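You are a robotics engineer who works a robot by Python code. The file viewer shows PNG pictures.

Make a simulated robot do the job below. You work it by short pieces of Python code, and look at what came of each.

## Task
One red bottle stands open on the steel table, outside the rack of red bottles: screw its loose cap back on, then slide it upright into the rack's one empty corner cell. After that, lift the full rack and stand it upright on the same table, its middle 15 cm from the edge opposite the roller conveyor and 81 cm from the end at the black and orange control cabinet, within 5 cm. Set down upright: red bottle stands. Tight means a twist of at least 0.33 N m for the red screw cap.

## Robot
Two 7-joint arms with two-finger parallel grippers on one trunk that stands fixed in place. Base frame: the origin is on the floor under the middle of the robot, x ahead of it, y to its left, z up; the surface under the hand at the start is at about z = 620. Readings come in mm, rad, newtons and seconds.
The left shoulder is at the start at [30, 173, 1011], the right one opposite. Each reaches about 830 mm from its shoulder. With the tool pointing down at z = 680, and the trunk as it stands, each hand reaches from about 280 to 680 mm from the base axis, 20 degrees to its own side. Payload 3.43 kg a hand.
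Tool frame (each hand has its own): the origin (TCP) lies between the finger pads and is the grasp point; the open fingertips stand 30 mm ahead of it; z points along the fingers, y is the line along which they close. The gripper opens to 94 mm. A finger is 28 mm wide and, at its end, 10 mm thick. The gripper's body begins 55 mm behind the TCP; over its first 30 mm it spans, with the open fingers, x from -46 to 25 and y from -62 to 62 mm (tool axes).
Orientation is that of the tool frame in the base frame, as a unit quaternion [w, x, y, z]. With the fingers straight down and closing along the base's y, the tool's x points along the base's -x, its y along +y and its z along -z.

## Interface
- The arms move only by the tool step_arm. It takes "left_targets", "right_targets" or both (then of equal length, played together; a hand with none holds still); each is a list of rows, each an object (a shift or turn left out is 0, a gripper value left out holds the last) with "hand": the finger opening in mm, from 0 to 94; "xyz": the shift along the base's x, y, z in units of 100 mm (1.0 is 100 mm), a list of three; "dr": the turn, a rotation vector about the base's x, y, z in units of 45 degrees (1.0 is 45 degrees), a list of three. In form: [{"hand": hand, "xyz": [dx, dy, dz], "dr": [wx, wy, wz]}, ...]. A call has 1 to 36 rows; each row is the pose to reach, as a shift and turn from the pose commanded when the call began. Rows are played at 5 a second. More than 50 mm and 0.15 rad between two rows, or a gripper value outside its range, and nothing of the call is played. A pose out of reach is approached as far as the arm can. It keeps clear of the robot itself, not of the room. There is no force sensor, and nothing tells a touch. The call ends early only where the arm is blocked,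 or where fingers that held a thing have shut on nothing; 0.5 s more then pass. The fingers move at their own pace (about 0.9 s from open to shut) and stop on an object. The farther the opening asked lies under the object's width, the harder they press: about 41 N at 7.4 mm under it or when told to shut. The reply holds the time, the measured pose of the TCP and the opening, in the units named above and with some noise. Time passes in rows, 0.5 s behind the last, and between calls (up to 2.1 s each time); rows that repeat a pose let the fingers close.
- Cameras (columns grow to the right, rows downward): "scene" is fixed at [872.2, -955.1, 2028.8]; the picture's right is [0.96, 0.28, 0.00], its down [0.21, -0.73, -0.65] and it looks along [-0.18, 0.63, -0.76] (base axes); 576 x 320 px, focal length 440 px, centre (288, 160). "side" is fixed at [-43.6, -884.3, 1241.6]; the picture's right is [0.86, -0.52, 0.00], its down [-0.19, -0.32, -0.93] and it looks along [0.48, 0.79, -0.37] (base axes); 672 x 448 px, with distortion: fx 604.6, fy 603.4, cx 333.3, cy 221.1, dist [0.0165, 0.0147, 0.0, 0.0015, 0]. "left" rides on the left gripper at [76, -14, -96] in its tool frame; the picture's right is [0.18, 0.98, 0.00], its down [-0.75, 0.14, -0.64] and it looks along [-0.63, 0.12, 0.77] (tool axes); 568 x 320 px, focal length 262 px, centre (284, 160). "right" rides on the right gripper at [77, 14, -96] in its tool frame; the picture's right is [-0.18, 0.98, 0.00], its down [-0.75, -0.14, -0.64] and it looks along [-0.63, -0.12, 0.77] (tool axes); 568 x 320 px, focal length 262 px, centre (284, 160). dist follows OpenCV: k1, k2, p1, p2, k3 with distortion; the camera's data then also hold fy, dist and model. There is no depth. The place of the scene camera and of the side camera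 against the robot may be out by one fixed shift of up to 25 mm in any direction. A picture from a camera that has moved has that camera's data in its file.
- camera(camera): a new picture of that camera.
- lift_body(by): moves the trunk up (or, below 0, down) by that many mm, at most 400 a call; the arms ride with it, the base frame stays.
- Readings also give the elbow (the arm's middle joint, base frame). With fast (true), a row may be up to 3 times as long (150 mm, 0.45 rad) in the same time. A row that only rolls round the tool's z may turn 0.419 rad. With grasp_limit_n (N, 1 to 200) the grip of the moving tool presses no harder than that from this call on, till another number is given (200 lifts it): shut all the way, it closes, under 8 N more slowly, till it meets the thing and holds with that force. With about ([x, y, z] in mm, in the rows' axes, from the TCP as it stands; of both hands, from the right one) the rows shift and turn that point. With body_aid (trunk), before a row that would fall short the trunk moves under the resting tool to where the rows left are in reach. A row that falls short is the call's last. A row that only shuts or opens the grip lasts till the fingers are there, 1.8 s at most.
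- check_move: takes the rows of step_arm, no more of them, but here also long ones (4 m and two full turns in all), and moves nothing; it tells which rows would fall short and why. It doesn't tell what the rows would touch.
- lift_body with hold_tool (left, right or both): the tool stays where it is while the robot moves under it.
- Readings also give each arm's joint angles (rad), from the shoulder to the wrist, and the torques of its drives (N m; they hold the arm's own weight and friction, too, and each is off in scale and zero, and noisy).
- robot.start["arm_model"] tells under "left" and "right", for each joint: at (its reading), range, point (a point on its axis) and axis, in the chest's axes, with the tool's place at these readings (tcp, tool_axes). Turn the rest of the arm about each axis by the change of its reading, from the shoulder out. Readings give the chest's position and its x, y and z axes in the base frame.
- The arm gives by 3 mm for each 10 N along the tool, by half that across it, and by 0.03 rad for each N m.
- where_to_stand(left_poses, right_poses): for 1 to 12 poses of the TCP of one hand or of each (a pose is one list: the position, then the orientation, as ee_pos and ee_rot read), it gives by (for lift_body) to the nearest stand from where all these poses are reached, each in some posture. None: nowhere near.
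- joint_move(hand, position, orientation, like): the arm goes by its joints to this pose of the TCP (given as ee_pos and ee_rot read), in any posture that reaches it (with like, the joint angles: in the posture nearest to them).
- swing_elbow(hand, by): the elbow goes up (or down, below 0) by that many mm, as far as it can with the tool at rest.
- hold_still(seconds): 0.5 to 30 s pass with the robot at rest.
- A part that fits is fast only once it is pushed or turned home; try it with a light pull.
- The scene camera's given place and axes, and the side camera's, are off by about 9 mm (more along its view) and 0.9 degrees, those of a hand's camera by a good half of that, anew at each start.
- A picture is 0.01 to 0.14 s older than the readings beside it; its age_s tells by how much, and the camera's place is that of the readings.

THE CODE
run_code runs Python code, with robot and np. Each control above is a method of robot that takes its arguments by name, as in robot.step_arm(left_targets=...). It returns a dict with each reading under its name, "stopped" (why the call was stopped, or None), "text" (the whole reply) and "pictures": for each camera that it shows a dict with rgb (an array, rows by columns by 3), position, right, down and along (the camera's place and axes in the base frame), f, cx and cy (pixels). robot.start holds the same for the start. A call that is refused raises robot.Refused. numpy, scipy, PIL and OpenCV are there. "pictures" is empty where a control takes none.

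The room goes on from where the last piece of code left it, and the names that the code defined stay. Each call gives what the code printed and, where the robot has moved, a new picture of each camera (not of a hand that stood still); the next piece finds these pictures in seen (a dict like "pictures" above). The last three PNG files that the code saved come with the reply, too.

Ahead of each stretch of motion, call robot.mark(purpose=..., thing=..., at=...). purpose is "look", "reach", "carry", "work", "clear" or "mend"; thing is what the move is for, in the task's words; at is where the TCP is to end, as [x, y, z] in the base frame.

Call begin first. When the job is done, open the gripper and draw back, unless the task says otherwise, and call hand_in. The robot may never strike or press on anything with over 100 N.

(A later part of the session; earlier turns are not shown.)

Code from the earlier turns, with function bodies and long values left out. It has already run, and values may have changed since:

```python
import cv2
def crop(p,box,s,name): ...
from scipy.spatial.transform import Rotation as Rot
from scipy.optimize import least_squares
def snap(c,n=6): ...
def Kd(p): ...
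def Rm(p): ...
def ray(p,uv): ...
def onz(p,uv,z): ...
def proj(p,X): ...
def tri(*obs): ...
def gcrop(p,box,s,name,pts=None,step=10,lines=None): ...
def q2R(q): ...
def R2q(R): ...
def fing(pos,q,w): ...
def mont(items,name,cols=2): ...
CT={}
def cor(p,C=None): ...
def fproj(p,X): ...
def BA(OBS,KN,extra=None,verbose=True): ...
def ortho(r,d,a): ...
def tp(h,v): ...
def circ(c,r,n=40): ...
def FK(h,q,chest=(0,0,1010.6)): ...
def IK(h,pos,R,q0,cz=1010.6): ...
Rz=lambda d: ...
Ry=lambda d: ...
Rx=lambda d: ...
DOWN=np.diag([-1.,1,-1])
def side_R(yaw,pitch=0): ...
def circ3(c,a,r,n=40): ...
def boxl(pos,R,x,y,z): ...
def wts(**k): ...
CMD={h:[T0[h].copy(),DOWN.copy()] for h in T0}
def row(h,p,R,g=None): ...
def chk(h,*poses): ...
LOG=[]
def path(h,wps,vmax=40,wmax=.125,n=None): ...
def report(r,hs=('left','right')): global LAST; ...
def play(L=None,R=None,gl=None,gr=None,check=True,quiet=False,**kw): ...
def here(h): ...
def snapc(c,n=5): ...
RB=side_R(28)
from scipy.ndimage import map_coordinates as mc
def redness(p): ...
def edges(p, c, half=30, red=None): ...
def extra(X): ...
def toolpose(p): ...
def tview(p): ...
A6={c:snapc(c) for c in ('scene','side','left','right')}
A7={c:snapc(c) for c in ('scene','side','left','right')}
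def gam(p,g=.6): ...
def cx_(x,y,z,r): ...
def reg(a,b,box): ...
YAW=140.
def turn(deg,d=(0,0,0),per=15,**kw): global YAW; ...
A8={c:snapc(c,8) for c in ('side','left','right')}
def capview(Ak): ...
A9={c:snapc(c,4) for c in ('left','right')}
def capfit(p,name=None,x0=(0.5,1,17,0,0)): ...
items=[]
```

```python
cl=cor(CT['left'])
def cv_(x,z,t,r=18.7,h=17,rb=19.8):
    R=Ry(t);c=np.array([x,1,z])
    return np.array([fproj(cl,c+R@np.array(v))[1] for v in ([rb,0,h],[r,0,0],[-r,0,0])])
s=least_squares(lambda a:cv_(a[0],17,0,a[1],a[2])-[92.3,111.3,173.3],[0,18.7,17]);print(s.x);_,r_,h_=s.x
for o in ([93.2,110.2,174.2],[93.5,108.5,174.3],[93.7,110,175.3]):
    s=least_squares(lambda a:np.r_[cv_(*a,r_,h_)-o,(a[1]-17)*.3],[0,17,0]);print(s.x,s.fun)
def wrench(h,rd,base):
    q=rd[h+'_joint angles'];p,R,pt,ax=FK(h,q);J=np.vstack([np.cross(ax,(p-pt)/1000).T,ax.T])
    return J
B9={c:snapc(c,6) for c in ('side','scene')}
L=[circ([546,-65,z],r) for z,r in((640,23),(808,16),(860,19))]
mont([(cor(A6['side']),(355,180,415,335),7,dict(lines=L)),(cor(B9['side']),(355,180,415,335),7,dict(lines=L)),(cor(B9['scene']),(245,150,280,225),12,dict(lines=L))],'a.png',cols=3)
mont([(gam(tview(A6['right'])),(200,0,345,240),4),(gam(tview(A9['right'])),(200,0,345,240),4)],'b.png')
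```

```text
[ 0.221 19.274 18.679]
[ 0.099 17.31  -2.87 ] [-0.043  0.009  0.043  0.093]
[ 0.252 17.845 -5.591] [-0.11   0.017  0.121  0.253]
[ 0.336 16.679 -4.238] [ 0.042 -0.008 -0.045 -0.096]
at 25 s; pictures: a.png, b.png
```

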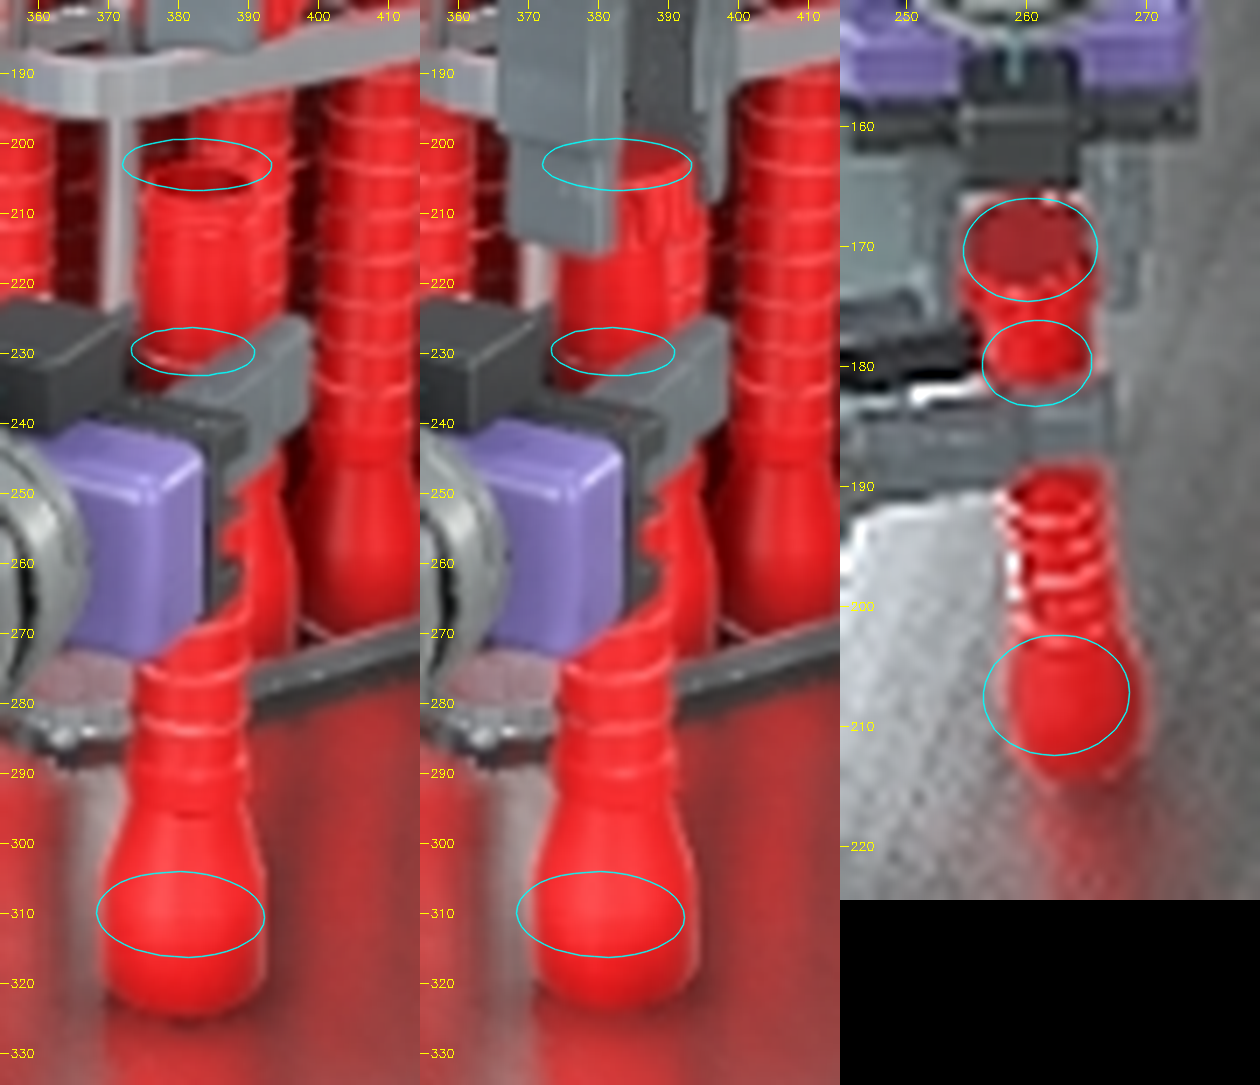

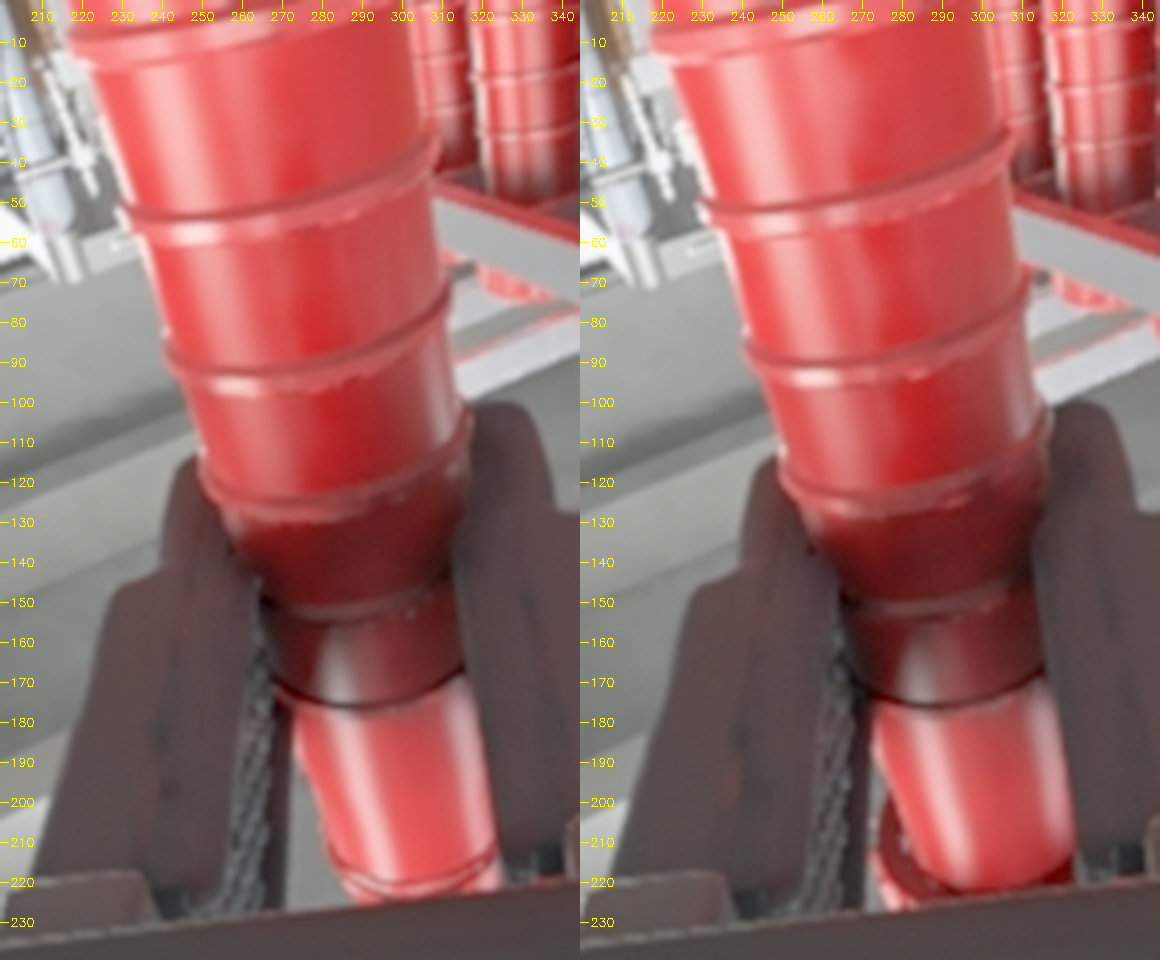

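```python
robot.mark(purpose='mend',thing='red screw cap',at=[545.6,-65.7,876])
p0=CMD['left'][0].copy();n=10
pp=[here('left')]+[(p0+np.array([0,-1.5,.5])*(i+1)/n,Rz(YAW+210*(i+1)/n)@DOWN) for i in range(n)]
YAW+=210
r=play(L=pp,gl=52);print(r['right_ee_pos'],r['right_joint torques'])
A10={c:snapc(c,8) for c in ('left','right','side','scene')}
print(toolpose(A10['left'])[0],toolpose(A10['right'])[0]);capview(A10)
```

```text
CHECK: left hand would fall short: row 10, 11 (row 10: joint 7 at its end (1 is at the shoulder); short by 0.0 mm and 0.209 rad; another posture of the arm reaches the last pose; with body_aid the robot looks for a place from which the rows are in reach)
Traceback (most recent call last):
  File "code28", line 6, in <module>
    r=play(L=pp,gl=52);print(r['right_ee_pos'],r['right_joint torques'])
  File "code12", line 25, in play
    if 'every row is in reach' not in t: print('CHECK:',t);raise RuntimeError(t)
                                                           ^^^^^^^^^^^^^^^^^^^^^
RuntimeError: left hand would fall short: row 10, 11 (row 10: joint 7 at its end (1 is at the shoulder); short by 0.0 mm and 0.209 rad; another posture of the arm reaches the last pose; with body_aid the robot looks for a place from which the rows are in reach)
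at 25 s; pictures: scene, side
```

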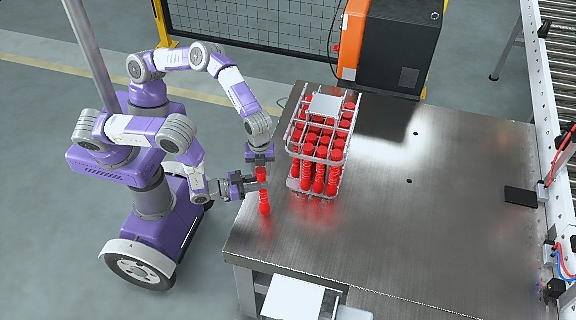

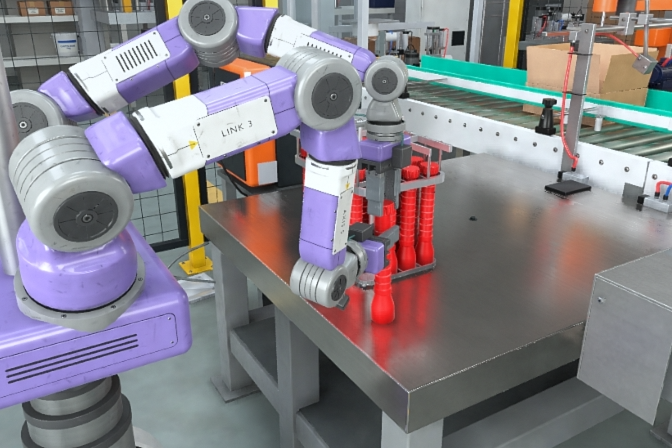

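```python
YAW=-70.
robot.mark(purpose='mend',thing='red screw cap',at=[545.6,-65.7,876])
p0=CMD['left'][0].copy();n=9
pp=[here('left')]+[(p0+np.array([0,-1.5,.5])*(i+1)/n,Rz(YAW+188*(i+1)/n)@DOWN) for i in range(n)]
r=play(L=pp,gl=52);print(r['right_ee_pos'],r['right_joint torques'])
YAW+=188
A10={c:snapc(c,8) for c in ('left','right','side','scene')}
print(toolpose(A10['left'])[0],toolpose(A10['right'])[0]);capview(A10)
```

```text
CHECK: left hand would fall short: row 10 (row 10: joint 7 at its end (1 is at the shoulder); short by 0.0 mm and 0.227 rad; another posture of the arm reaches the last pose; with body_aid the robot looks for a place from which the rows are in reach)
Traceback (most recent call last):
  File "code29", line 6, in <module>
    r=play(L=pp,gl=52);print(r['right_ee_pos'],r['right_joint torques'])
  File "code12", line 25, in play
    if 'every row is in reach' not in t: print('CHECK:',t);raise RuntimeError(t)
                                                           ^^^^^^^^^^^^^^^^^^^^^
RuntimeError: left hand would fall short: row 10 (row 10: joint 7 at its end (1 is at the shoulder); short by 0.0 mm and 0.227 rad; another posture of the arm reaches the last pose; with body_aid the robot looks for a place from which the rows are in reach)
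at 25 s; pictures: scene, side
```

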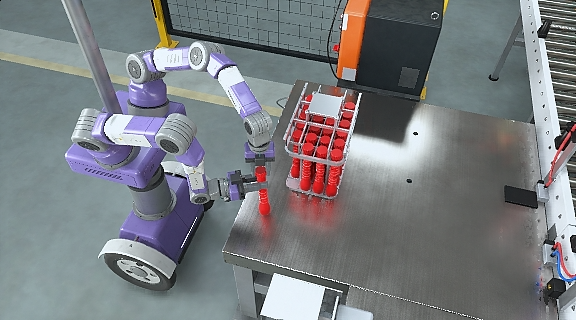

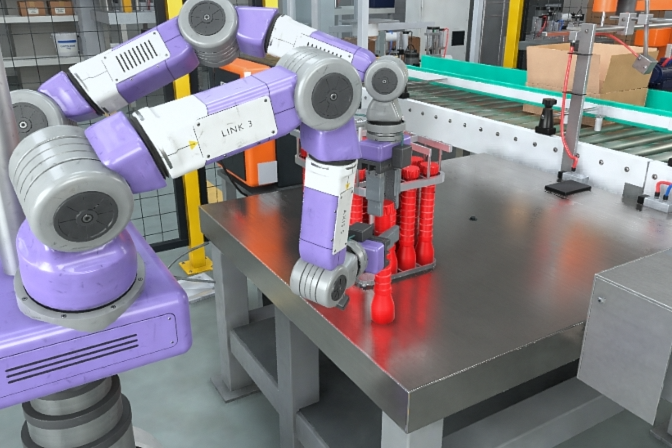

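```python
def unwrap(rows):
    prev=np.zeros(3)
    for d in rows:
        v=np.array(d['dr']);n=np.linalg.norm(v)
        if n>1e-6:
            alt=v-8*v/n
            if np.linalg.norm(alt-prev)<np.linalg.norm(v-prev): v=alt
        d['dr']=np.round(v,6).tolist();d['xyz']=np.round(d['xyz'],6).tolist();prev=v
    return rows
def play(L=None,R=None,gl=None,gr=None,check=True,dry=False,**kw):
    a={};n=max(len(x) for x in (L,R) if x)
    for h,pp,g in (('left',L,gl),('right',R,gr)):
        if pp:
            pp=list(pp)+[pp[-1]]*(n-len(pp))
            gs=list(g)+[g[-1]]*n if isinstance(g,(list,np.ndarray)) else [g]*n
            a[h+'_targets']=unwrap([row(h,p,Rr,gg) for (p,Rr),gg in zip(pp,gs)])
    if check:
        t=robot.check_move(**a)['text']
        if dry: return t
        if 'every row is in reach' not in t: raise RuntimeError(t)
    r=robot.step_arm(**a,**kw)
    for h,pp in (('left',L),('right',R)):
        if pp: CMD[h]=[np.array(pp[-1][0],float),pp[-1][1]]
    report(r,[h for h in('left','right') if h+'_targets' in a])
    if r['stopped']: print(r['text']);raise RuntimeError('stopped')
    return r
n=9
pp=[here('left')]+[(p0+np.array([0,-1.5,.5])*(i+1)/n,Rz(YAW+188*(i+1)/n)@DOWN) for i in range(n)]
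r=play(L=pp,gl=52);print(r['right_ee_pos'],r['right_joint torques'])
YAW+=188
A10={c:snapc(c,8) for c in ('left','right','side','scene')}
print(toolpose(A10['left'])[0],toolpose(A10['right'])[0]);capview(A10)
```

```text
t 28.4 stopped None chest [1.3, 0.5, 1011.9]
left [546.  -66.  875.9] err [ 0.4 -0.3 -0.1] [0.02 0.26 0.15] w 51.8 
  q [-0.637, 1.136, -0.405, 1.04, 0.056, 1.155, 2.466] tau [-8.35, -19.81, -1.09, -4.15, 0.1, 0.03, 0.06] elb [285.9, 53.2, 1169.2]
[537.5, -72.4, 803.8] [-5.88, -16.48, -0.22, -1.32, -0.14, -1.23, 0.03]
[546.851 -65.737 876.166] [537.337 -71.962 803.061]
at 28 s; pictures: scene, right, left, side, a.png
```

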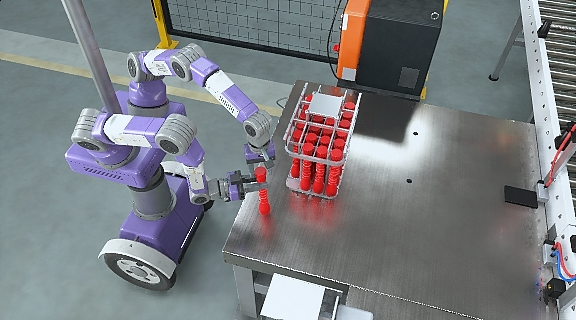

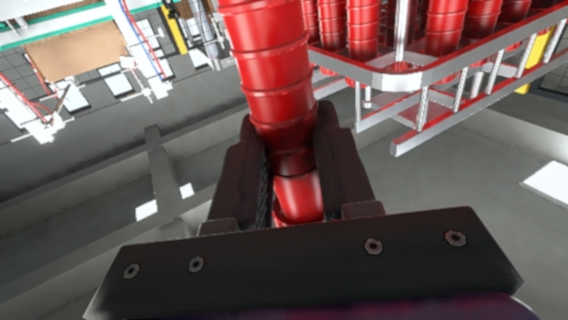

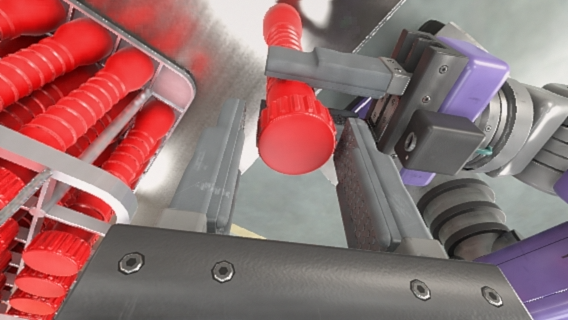

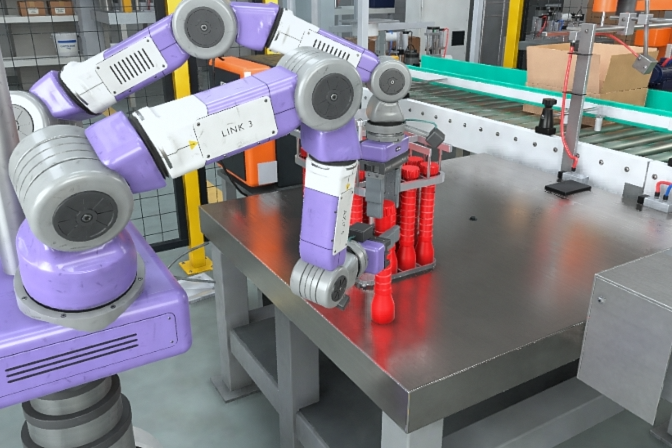

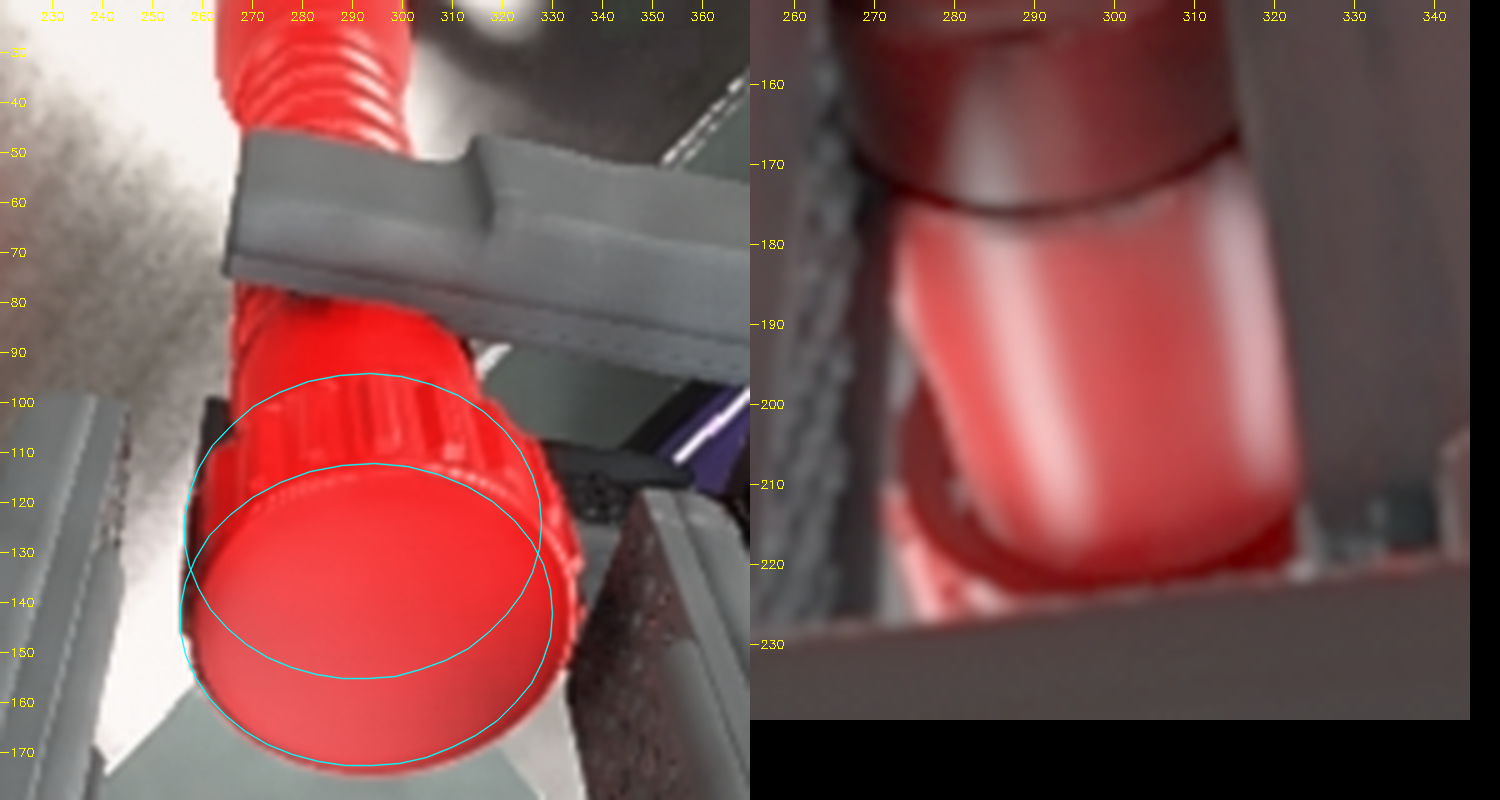

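```python
def bottle_axis(Ak,c0,zs,cams=('side','scene','left')):
    out={}
    for z,half in zs:
        A=[];b=[]
        for c in cams:
            w,o,l=edges(cor(Ak[c]),[c0[0],c0[1],z],half);print(c,z,w,o,l);A.append(l[:2]);b.append(o)
        out[z]=np.array(c0)+np.linalg.lstsq(np.array(A),np.array(b),rcond=None)[0]
    return out
print(bottle_axis(A10,(552,-62),[(640,32),(700,24)]))
print(bottle_axis(A6,(548,-64),[(640,32)]))
tp_,tR=toolpose(A10['left']);print(tp_+tR@[0.3,1.3,15.5])
s=least_squares(lambda a:np.r_[cv_(*a,r_,h_)-[94.3,113,174.7],(a[1]-16)*.3],[0,17,0]);print(s.x,s.fun)
```

```text
side 640 43.5 -0.2 [-0.81  0.58  0.  ]
scene 640 42.3 0.9 [-0.94 -0.35  0.  ]
left 640 30.0 -6.0 [-0.8  -0.61  0.  ]
side 700 30.4 0.3 [-0.81  0.58  0.  ]
scene 700 30.5 2.4 [-0.94 -0.35  0.  ]
left 700 32.5 2.6 [-0.8  -0.61  0.  ]
{640: array([553.36 , -58.682]), 700: array([550.212, -63.963])}
side 640 43.7 0.6 [-0.81  0.58  0.  ]
scene 640 43.4 2.1 [-0.94 -0.35  0.  ]
left 640 42.1 1.7 [-0.45 -0.89  0.  ]
{640: array([546.323, -65.171])}
[545.77  -66.608 860.672]
[-0.698 16.894 -0.403] [-0.129  0.036  0.123  0.268]
at 28 s; pictures: none, as the robot has not moved
```

```python
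robot.mark(purpose='work',thing='red screw cap',at=[545,-65.5,872])
C=np.array([545.3,-66.2,850]);RB2=side_R(28,1.8);pr=C+RB2@RB.T@(CMD['right'][0]-C)
pl=CMD['left'][0]+[-.6,.3,0]
r=play(L=[(pl,CMD['left'][1])]*2,R=[(pr,RB2)]*2,gl=[50,0])
A11={c:snapc(c,4) for c in ('left','right')}
print(toolpose(A11['left'])[0],toolpose(A11['right'])[0])
r=turn(-150,(0,0,-3),per=15)
A12={c:snapc(c,8) for c in ('left','right')}
print(toolpose(A12['left'])[0],toolpose(A12['right'])[0]);capview(A12)
```

```text
t 29.7 stopped None chest [1.4, 0.5, 1011.9]
left [543.8 -66.  876. ] err [-1.2 -0.6  0. ] [0.   0.   0.15] w 38.1 
  q [-0.642, 1.133, -0.407, 1.051, 0.054, 1.147, 2.47] tau [-7.56, -19.24, -0.79, -4.12, -0.03, 0.12, 0.06] elb [282.7, 50.3, 1170.8]
right [534.9 -72.3 803.6] err [-1.4 -0.   1.6] [-0.06  0.02 -0.01] w 27.5 
  q [-0.079, 1.161, -0.288, 2.053, -0.522, -1.557, -0.11] tau [-5.86, -16.59, -0.41, -0.98, -0.15, -1.26, 0.02] elb [340.0, -194.2, 1105.4]
[544.118 -65.534 876.382] [535.233 -72.08  803.039]
t 32.1 stopped None chest [1.4, 0.6, 1011.9]
left [545.9 -65.4 874.1] err [0.9 0.  1.1] [-0.2  -0.3  -0.27] w 38.0 
  q [-0.394, 1.098, 0.11, 1.058, -0.447, 1.18, 0.099] tau [-6.16, -18.66, 1.11, -3.33, -0.42, 0.68, 0.0] elb [307.7, 98.1, 1160.4]
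 yaw -32.0 R [536.0, -71.7, 803.0] [-5.17, -18.61, -1.16, -1.75, 0.43, -1.86, 0.11]
[544.751 -66.176 875.134] [536.292 -71.77  803.348]
at 32 s; pictures: scene, right, left, side, a.png
```

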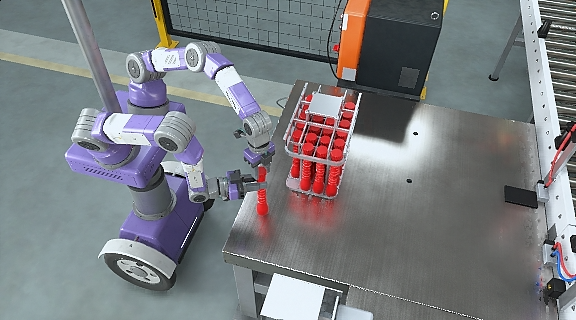

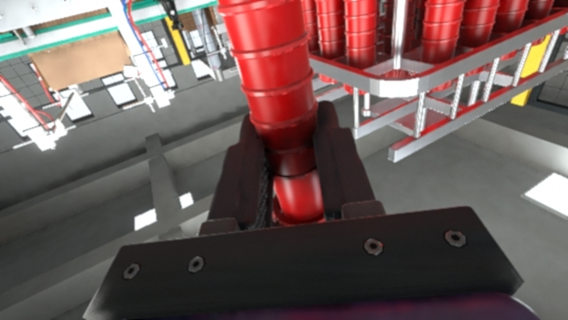

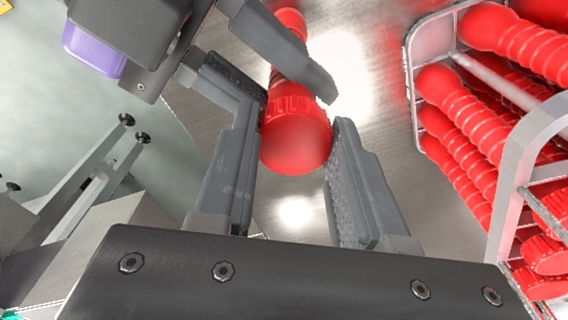

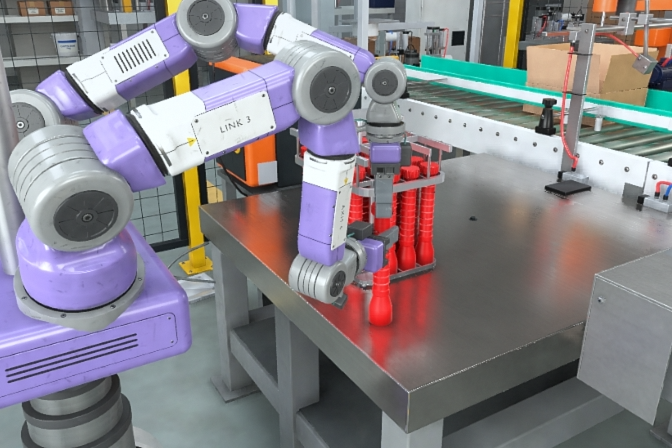

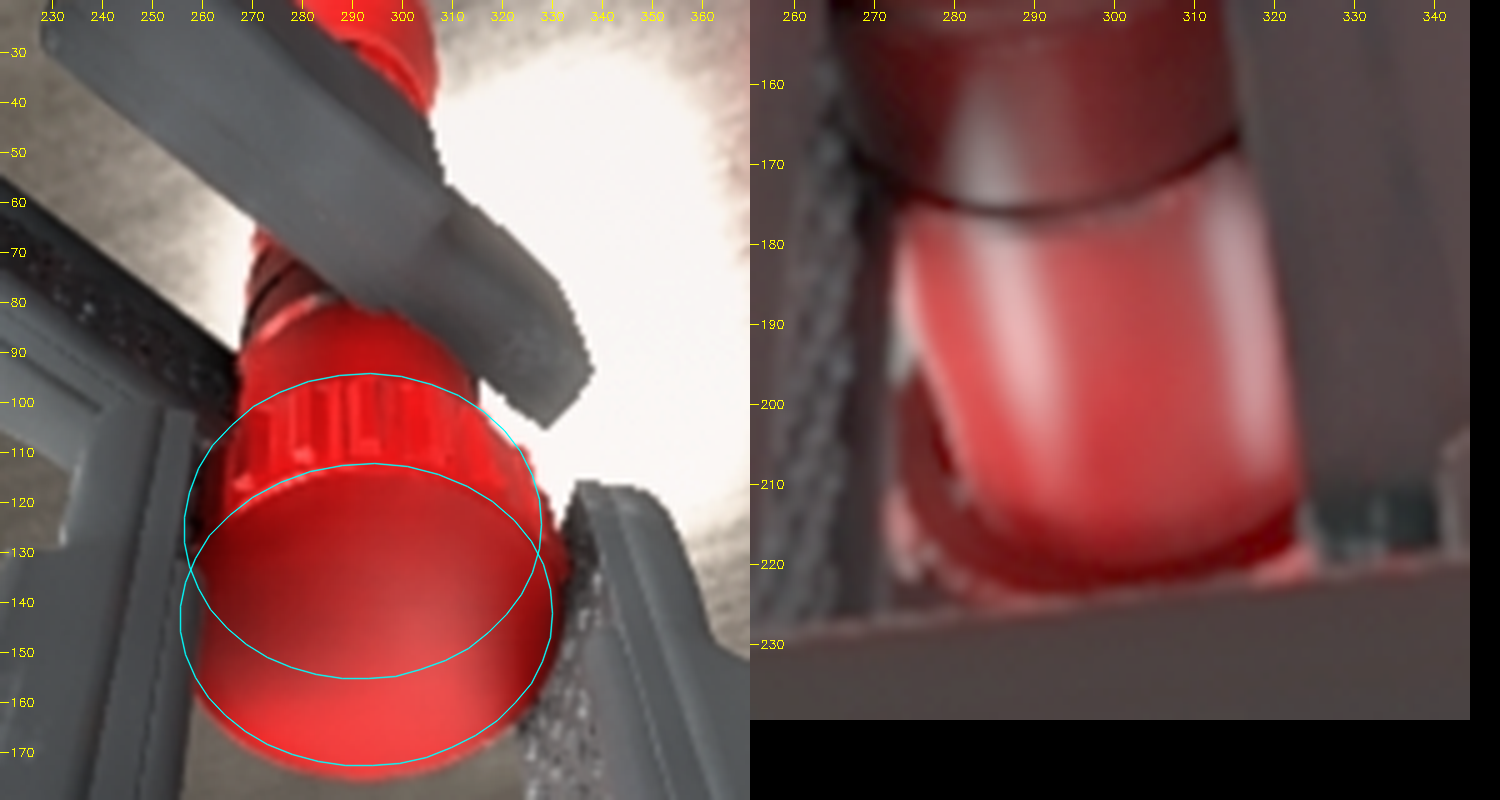

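```python
for step in (60,45,45,35):
    r=turn(-step,(0,0,-step/360*3.2),per=12)
    tq=r['left_joint torques'][6]-.06
    if abs(tq)>.2 or r['left_joint angles'][6]<-2.3: break
A13={c:snapc(c,8) for c in ('left','right')}
print(toolpose(A13['left'])[0],toolpose(A13['right'])[0]);capview(A13)
```

```text
t 33.5 stopped None chest [1.3, 0.7, 1011.9]
left [545.5 -65.7 873.8] err [ 0.5 -0.3  1.3] [-0.25 -0.4  -0.11] w 38.0 
  q [-0.307, 1.114, 0.293, 1.063, -0.616, 1.22, -0.862] tau [-5.98, -19.26, 2.01, -2.64, -0.53, 0.51, 0.01] elb [317.1, 114.9, 1151.1]
 yaw -92.0 R [536.1, -71.7, 803.2] [-4.56, -17.66, -1.09, -2.21, 0.44, -1.89, 0.07]
t 34.7 stopped None chest [1.4, 0.6, 1011.8]
left [544.4 -66.2 874.6] err [-0.6 -0.8  2.5] [-0.28 -0.23 -0.18] w 38.0 
  q [-0.237, 1.138, 0.445, 1.061, -0.752, 1.267, -1.588] tau [-5.93, -18.45, 2.87, -2.12, -0.52, 0.73, 0.03] elb [324.8, 128.6, 1141.3]
 yaw -137.0 R [536.1, -71.9, 803.1] [-5.1, -17.6, -0.66, -2.21, 0.29, -1.9, -0.02]
t 35.8 stopped None chest [1.3, 0.5, 1011.8]
left [544.2 -66.  874.3] err [-0.8 -0.6  2.6] [-0.35 -0.34 -0.06] w 38.0 
  q [-0.187, 1.161, 0.553, 1.066, -0.852, 1.302, -2.332] tau [-5.87, -18.67, 3.41, -2.26, -0.71, 0.7, 0.04] elb [326.2, 139.6, 1132.3]
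 yaw -182.0 R [536.3, -72.0, 803.1] [-4.46, -17.28, -1.08, -2.14, 0.38, -1.74, -0.06]
[545.013 -65.6   872.338] [535.876 -71.376 801.653]
at 36 s; pictures: scene, right, left, side, a.png
```

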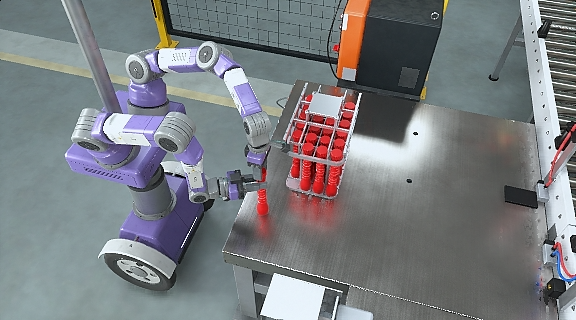

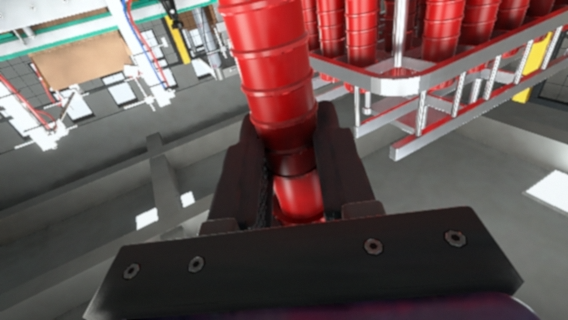

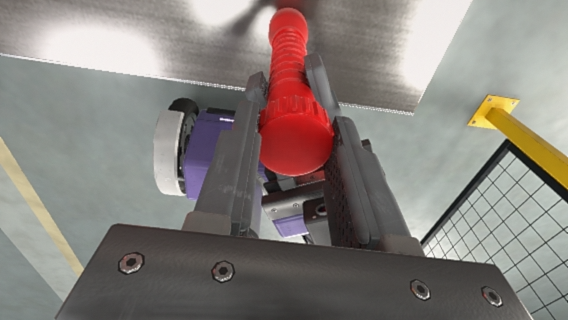

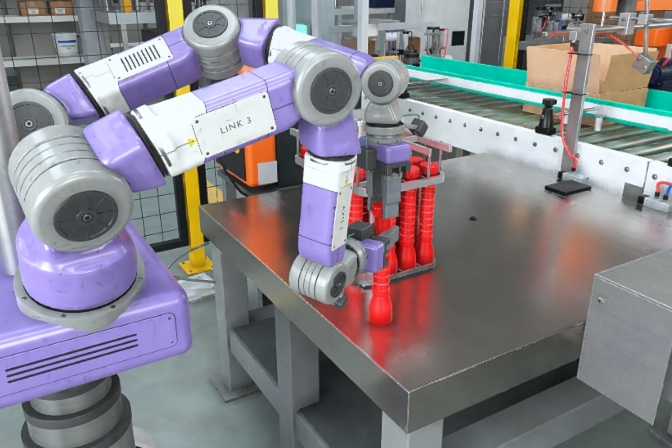

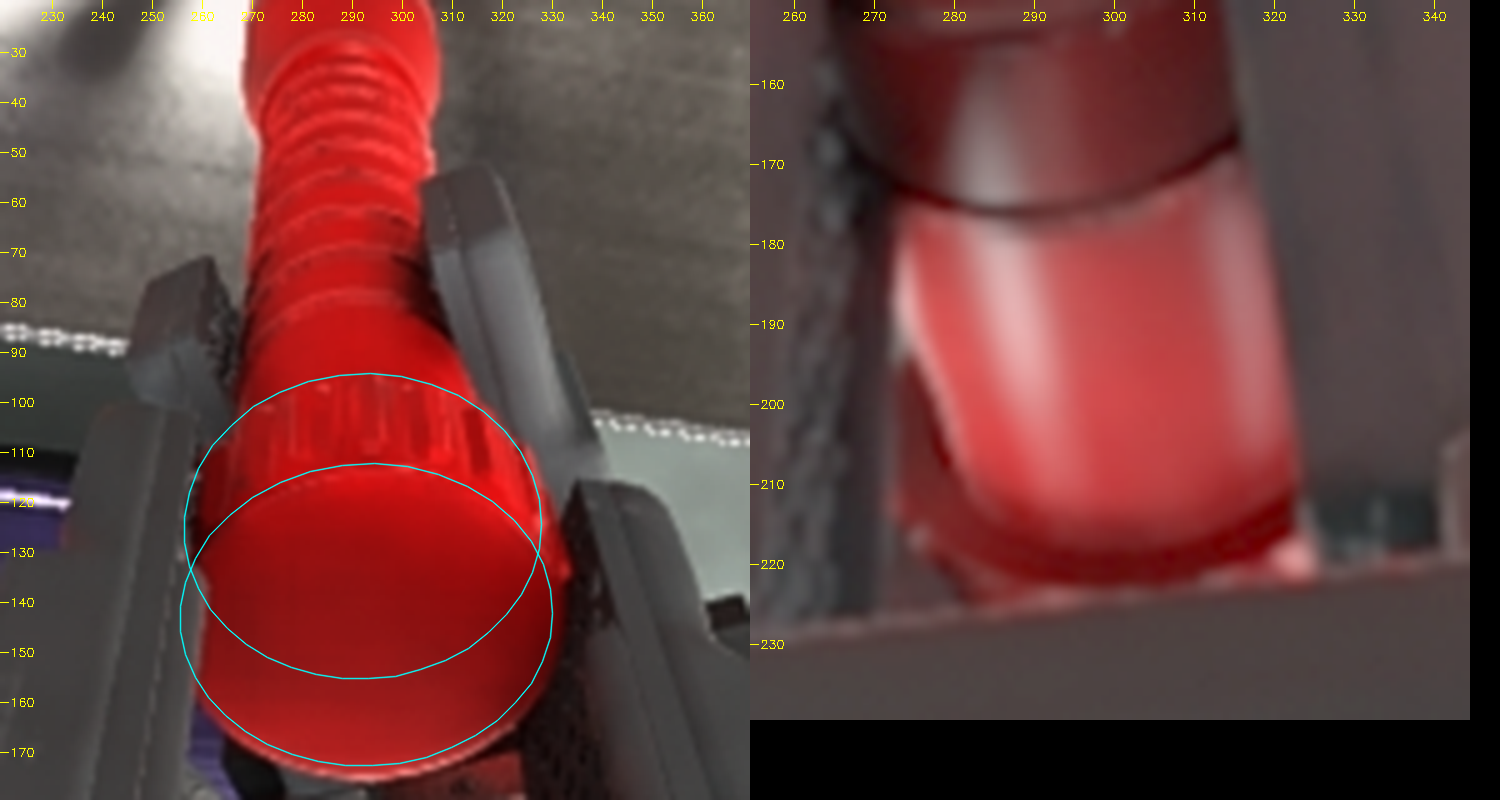

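```python
robot.mark(purpose='work',thing='red screw cap',at=[545,-65.5,872])
p0=CMD['left'][0].copy();n=10;B=205
pp=[here('left')]+[(p0+np.array([0,-.4,.6])*(i+1)/n,Rz(YAW+B*(i+1)/n)@DOWN) for i in range(n)]
r=play(L=pp+[pp[-1]],gl=[52]*(n+1)+[0]);YAW+=B
print(r['right_ee_pos'],r['right_joint torques'])
A14={c:snapc(c,8) for c in ('left','right')}
for step in (50,30,30,30,30,30):
    r=turn(-step,(0,0,-step/360*3),per=10)
    tq=r['left_joint torques'][6]-.06
    if abs(tq)>.15 or r['left_joint angles'][6]<-2.3: break
A15={c:snapc(c,8) for c in ('left','right')}
print(toolpose(A15['left'])[0],toolpose(A15['right'])[0]);capview(A15)
```

```text
t 39.8 stopped None chest [-0.1, 0.3, 1010.5]
left [544.  -65.5 872. ] err [-1.   0.3 -0.3] [-0.2  -0.16  0.07] w 38.2 
  q [-0.49, 1.098, -0.089, 1.061, -0.258, 1.148, 0.972] tau [-6.48, -20.03, 0.52, -3.18, -0.34, 0.46, 0.06] elb [300.2, 80.0, 1166.1]
[535.9, -71.9, 803.3] [-4.9, -16.1, -0.97, -1.72, 0.5, -1.3, 0.07]
t 41.2 stopped None chest [-0.2, -0.8, 1010.9]
left [544.2 -65.8 871.5] err [-0.8  0.  -0.4] [-0.16 -0.2   0.76] w 38.2 
  q [-0.4, 1.1, 0.099, 1.063, -0.44, 1.173, 0.204] tau [-6.35, -19.85, 1.72, -3.48, -0.86, 0.57, -0.23] elb [308.8, 96.2, 1159.8]
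 yaw -27.0 R [536.3, -72.2, 803.2] [-4.66, -16.52, -0.96, -1.24, 0.13, -1.2, 0.13]
[545.298 -66.589 871.534] [535.141 -72.344 803.435]
at 41 s; pictures: scene, right, left, side, a.png
```

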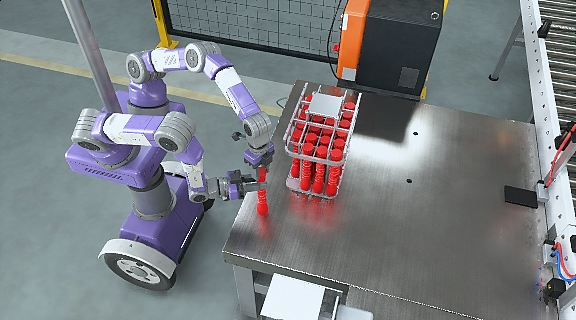

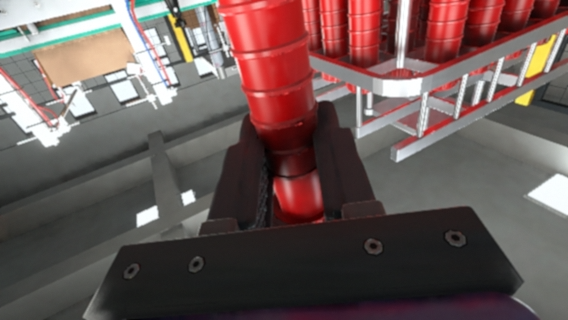

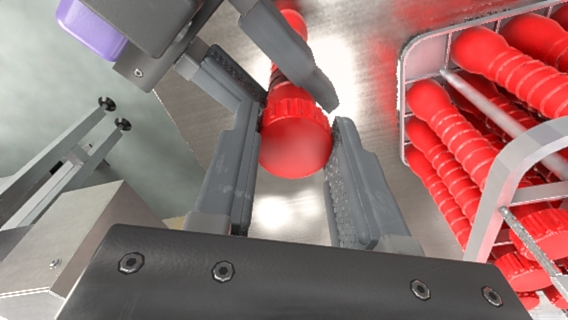

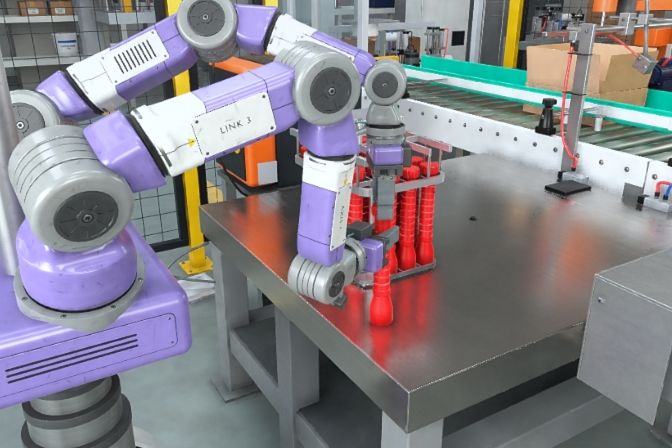

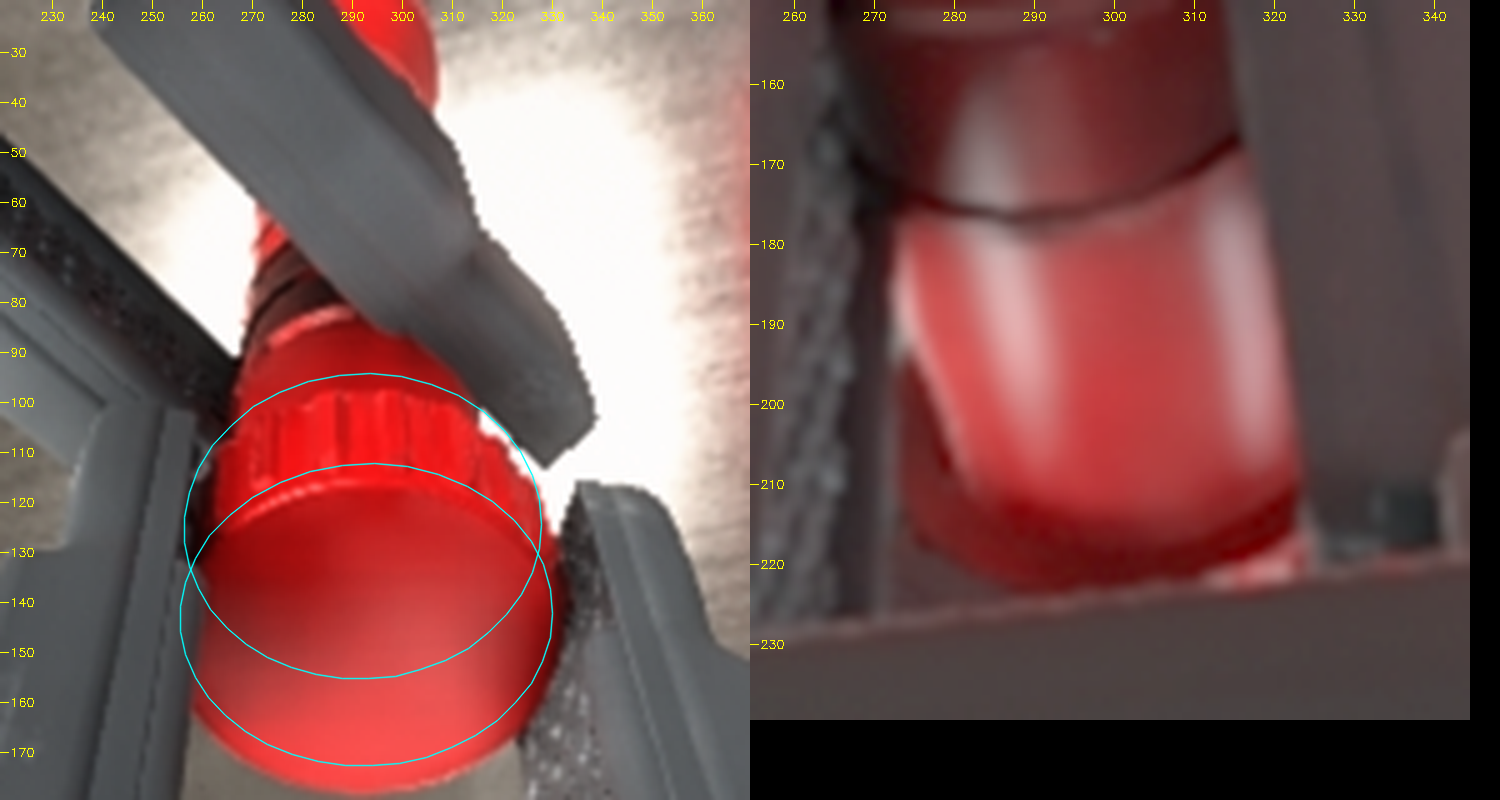

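```python
prev=.29
for step in (8,8,8):
    r=turn(-step,(0,0,0),per=4)
    tq=-(r['left_joint torques'][6]-.06);print('   twist',tq)
    if tq>.52 or tq<prev+.02: break
    prev=tq
A16={c:snapc(c,8) for c in ('left','right')}
mont([(gam(tview(A14['left']),1.3),(250,70,340,185),5),(gam(tview(A15['left']),1.3),(250,70,340,185),5),(gam(tview(A16['left']),1.3),(250,70,340,185),5),
      (gam(tview(A14['right'])),(245,110,335,225),5),(gam(tview(A15['right'])),(245,110,335,225),5),(gam(tview(A16['right'])),(245,110,335,225),5)],'a.png',cols=3)
```

```text
t 41.9 stopped None chest [-0.2, -0.7, 1010.9]
left [545.5 -65.9 871.4] err [ 0.5 -0.1 -0.5] [-0.29 -0.15  0.81] w 38.2 
  q [-0.386, 1.103, 0.127, 1.059, -0.461, 1.182, 0.075] tau [-7.13, -19.63, 1.45, -4.11, -1.07, 0.35, -0.28] elb [310.5, 101.2, 1159.7]
 yaw -35.0 R [537.0, -72.0, 803.1] [-4.59, -16.36, -1.26, -1.33, -0.14, -1.17, 0.12]
   twist 0.34
t 42.7 stopped None chest [-0.1, -0.9, 1010.9]
left [546.  -66.1 871.7] err [ 1.  -0.3 -0.2] [-0.43  0.17  0.8 ] w 37.7 
  q [-0.372, 1.11, 0.155, 1.047, -0.482, 1.196, -0.058] tau [-7.85, -19.96, 2.05, -3.7, -1.11, 0.59, -0.3] elb [310.8, 102.3, 1156.6]
 yaw -43.0 R [537.0, -72.2, 803.3] [-4.56, -15.72, -1.07, -0.63, 0.02, -1.2, 0.11]
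   twist 0.36
at 43 s; pictures: scene, right, left, side, a.png
```

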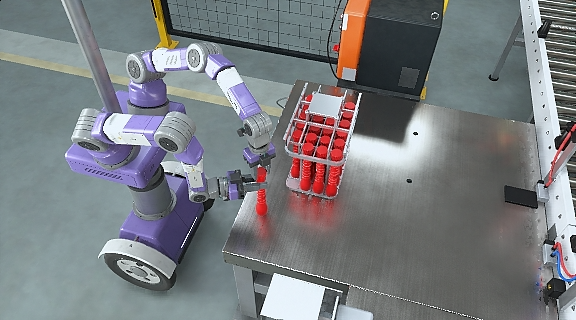

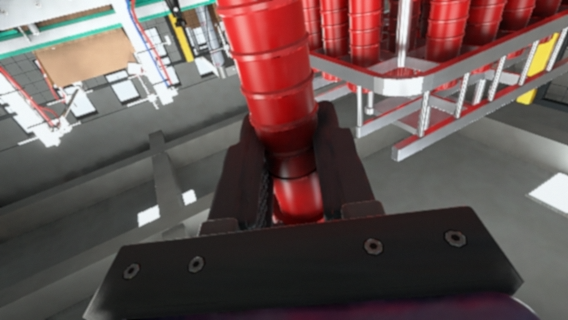

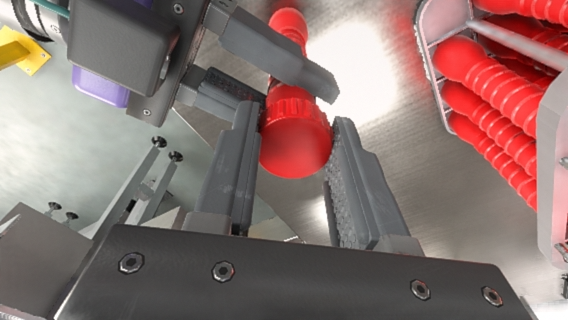

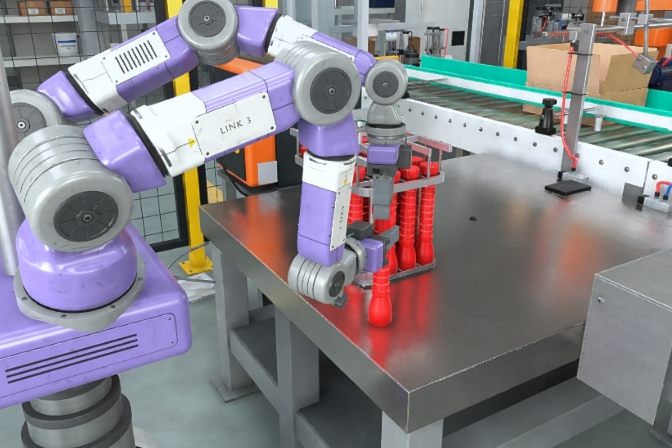

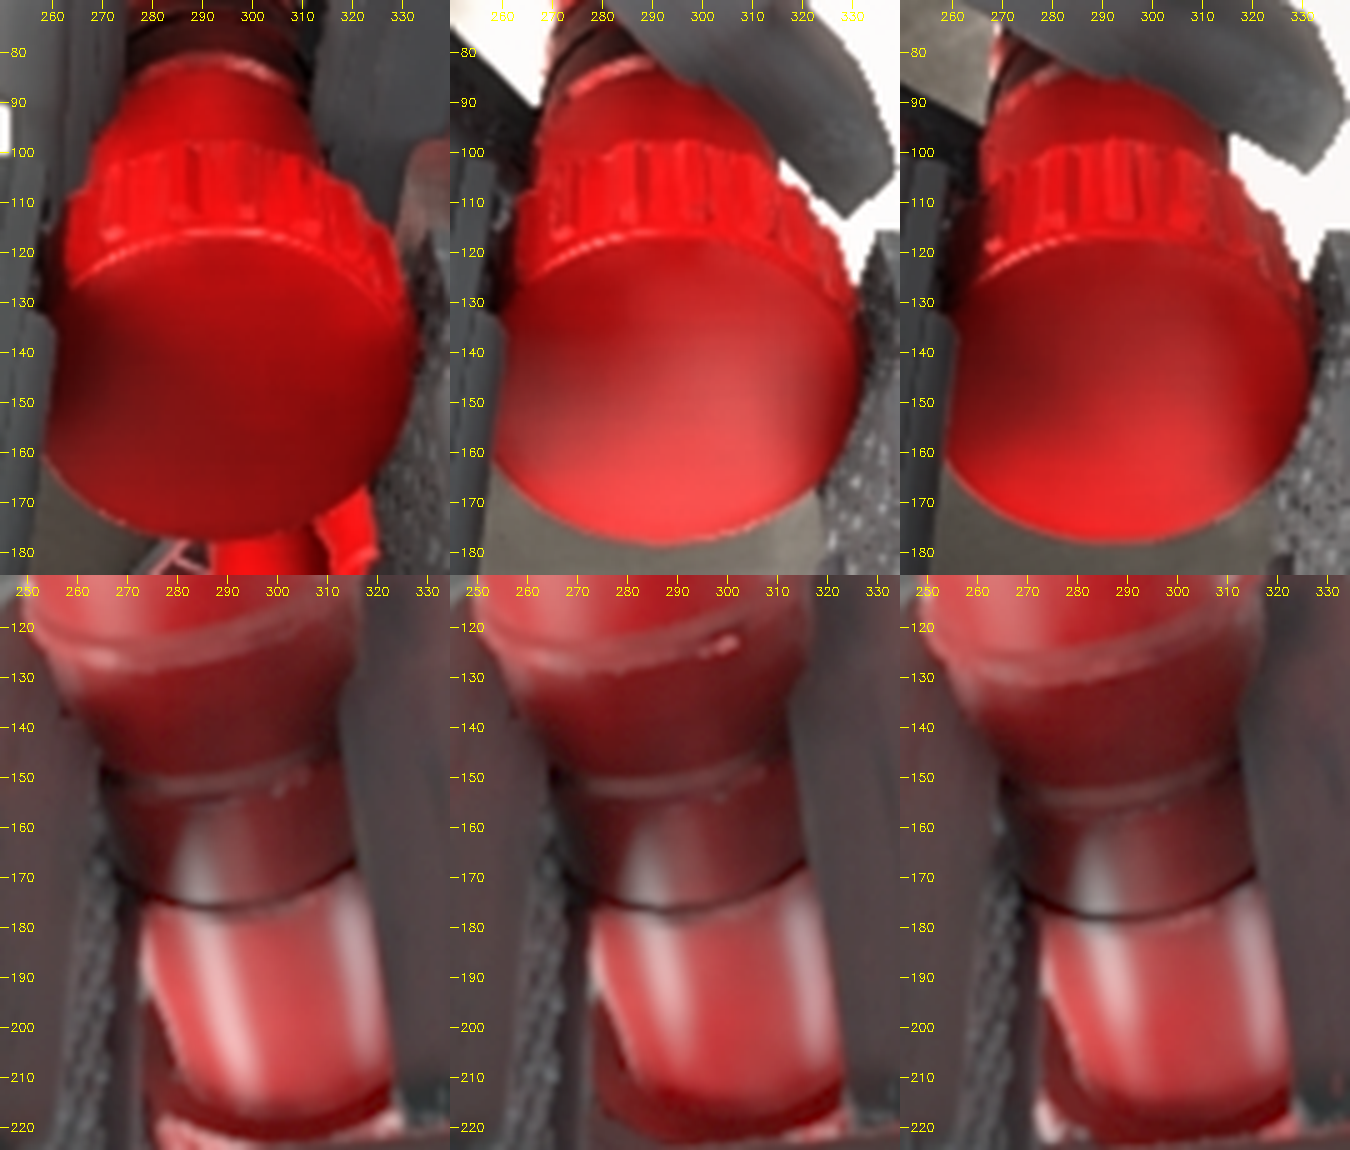

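```python
for l in LOG[-11:]:
    print(l['time'],l['right_width'],l['left_width'],l['left_joint torques'][6],Rot.from_matrix(q2R(l['right_ee_rot'])@RB2.T).as_rotvec(degrees=True).round(2),l['right_joint torques'])
def hp(p,k=4):
    q=dict(p);im=p['rgb'].astype(np.float32).mean(2);d=im-cv2.GaussianBlur(im,(0,0),3);q['rgb']=np.dstack([np.clip(128+k*2*d,0,255).astype(np.uint8)]*3);return q
mont([(hp(tview(a['right'])),(210,0,330,135),4) for a in (A13,A14,A15,A16)],'a.png',cols=2)
# cap rib phase
def ribprof(p,x,z):
    t=np.radians(np.arange(-55,55.1,.5));g=p['rgb'].astype(float).mean(2);o=[]
    for zz in (z+7,z+9,z+11,z+13):
        uv=proj(cl,np.c_[x+19.5*np.cos(t),1+19.5*np.sin(t),np.full_like(t,zz)]);o.append(mc(g,[uv[:,1],uv[:,0]],order=3))
    return np.mean(o,0)
mont([(hp(tview(a['left']),3),(255,90,335,130),12) for a in (A14,A15,A16)],'b.png',cols=1)
```

```text
25.3 27.5 38.1 0.06 [ 0.61 -1.65  0.08] [-4.46, -17.79, -1.15, -1.45, 0.56, -1.7, 0.13]
28.4 27.5 51.8 0.06 [ 0.85 -1.59  0.15] [-5.88, -16.48, -0.22, -1.32, -0.14, -1.23, 0.03]
29.7 27.5 38.1 0.06 [-0.06  0.02 -0.01] [-5.86, -16.59, -0.41, -0.98, -0.15, -1.26, 0.02]
32.1 27.5 38.0 0.0 [-0.35  0.2   0.1 ] [-5.17, -18.61, -1.16, -1.75, 0.43, -1.86, 0.11]
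33.5 27.5 38.0 0.01 [-0.27  0.22  0.17] [-4.56, -17.66, -1.09, -2.21, 0.44, -1.89, 0.07]
34.7 27.5 38.0 0.03 [-0.06  0.36  0.07] [-5.1, -17.6, -0.66, -2.21, 0.29, -1.9, -0.02]
35.8 27.5 38.0 0.04 [0.1  0.06 0.15] [-4.46, -17.28, -1.08, -2.14, 0.38, -1.74, -0.06]
39.8 27.5 38.2 0.06 [-0.25 -0.19  0.23] [-4.9, -16.1, -0.97, -1.72, 0.5, -1.3, 0.07]
41.2 27.5 38.2 -0.23 [-0.48  0.   -0.57] [-4.66, -16.52, -0.96, -1.24, 0.13, -1.2, 0.13]
41.9 27.1 38.2 -0.28 [-0.3  -0.04 -0.75] [-4.59, -16.36, -1.26, -1.33, -0.14, -1.17, 0.12]
42.7 27.1 37.7 -0.3 [-0.15 -0.   -0.75] [-4.56, -15.72, -1.07, -0.63, 0.02, -1.2, 0.11]
at 43 s; pictures: a.png, b.png
```

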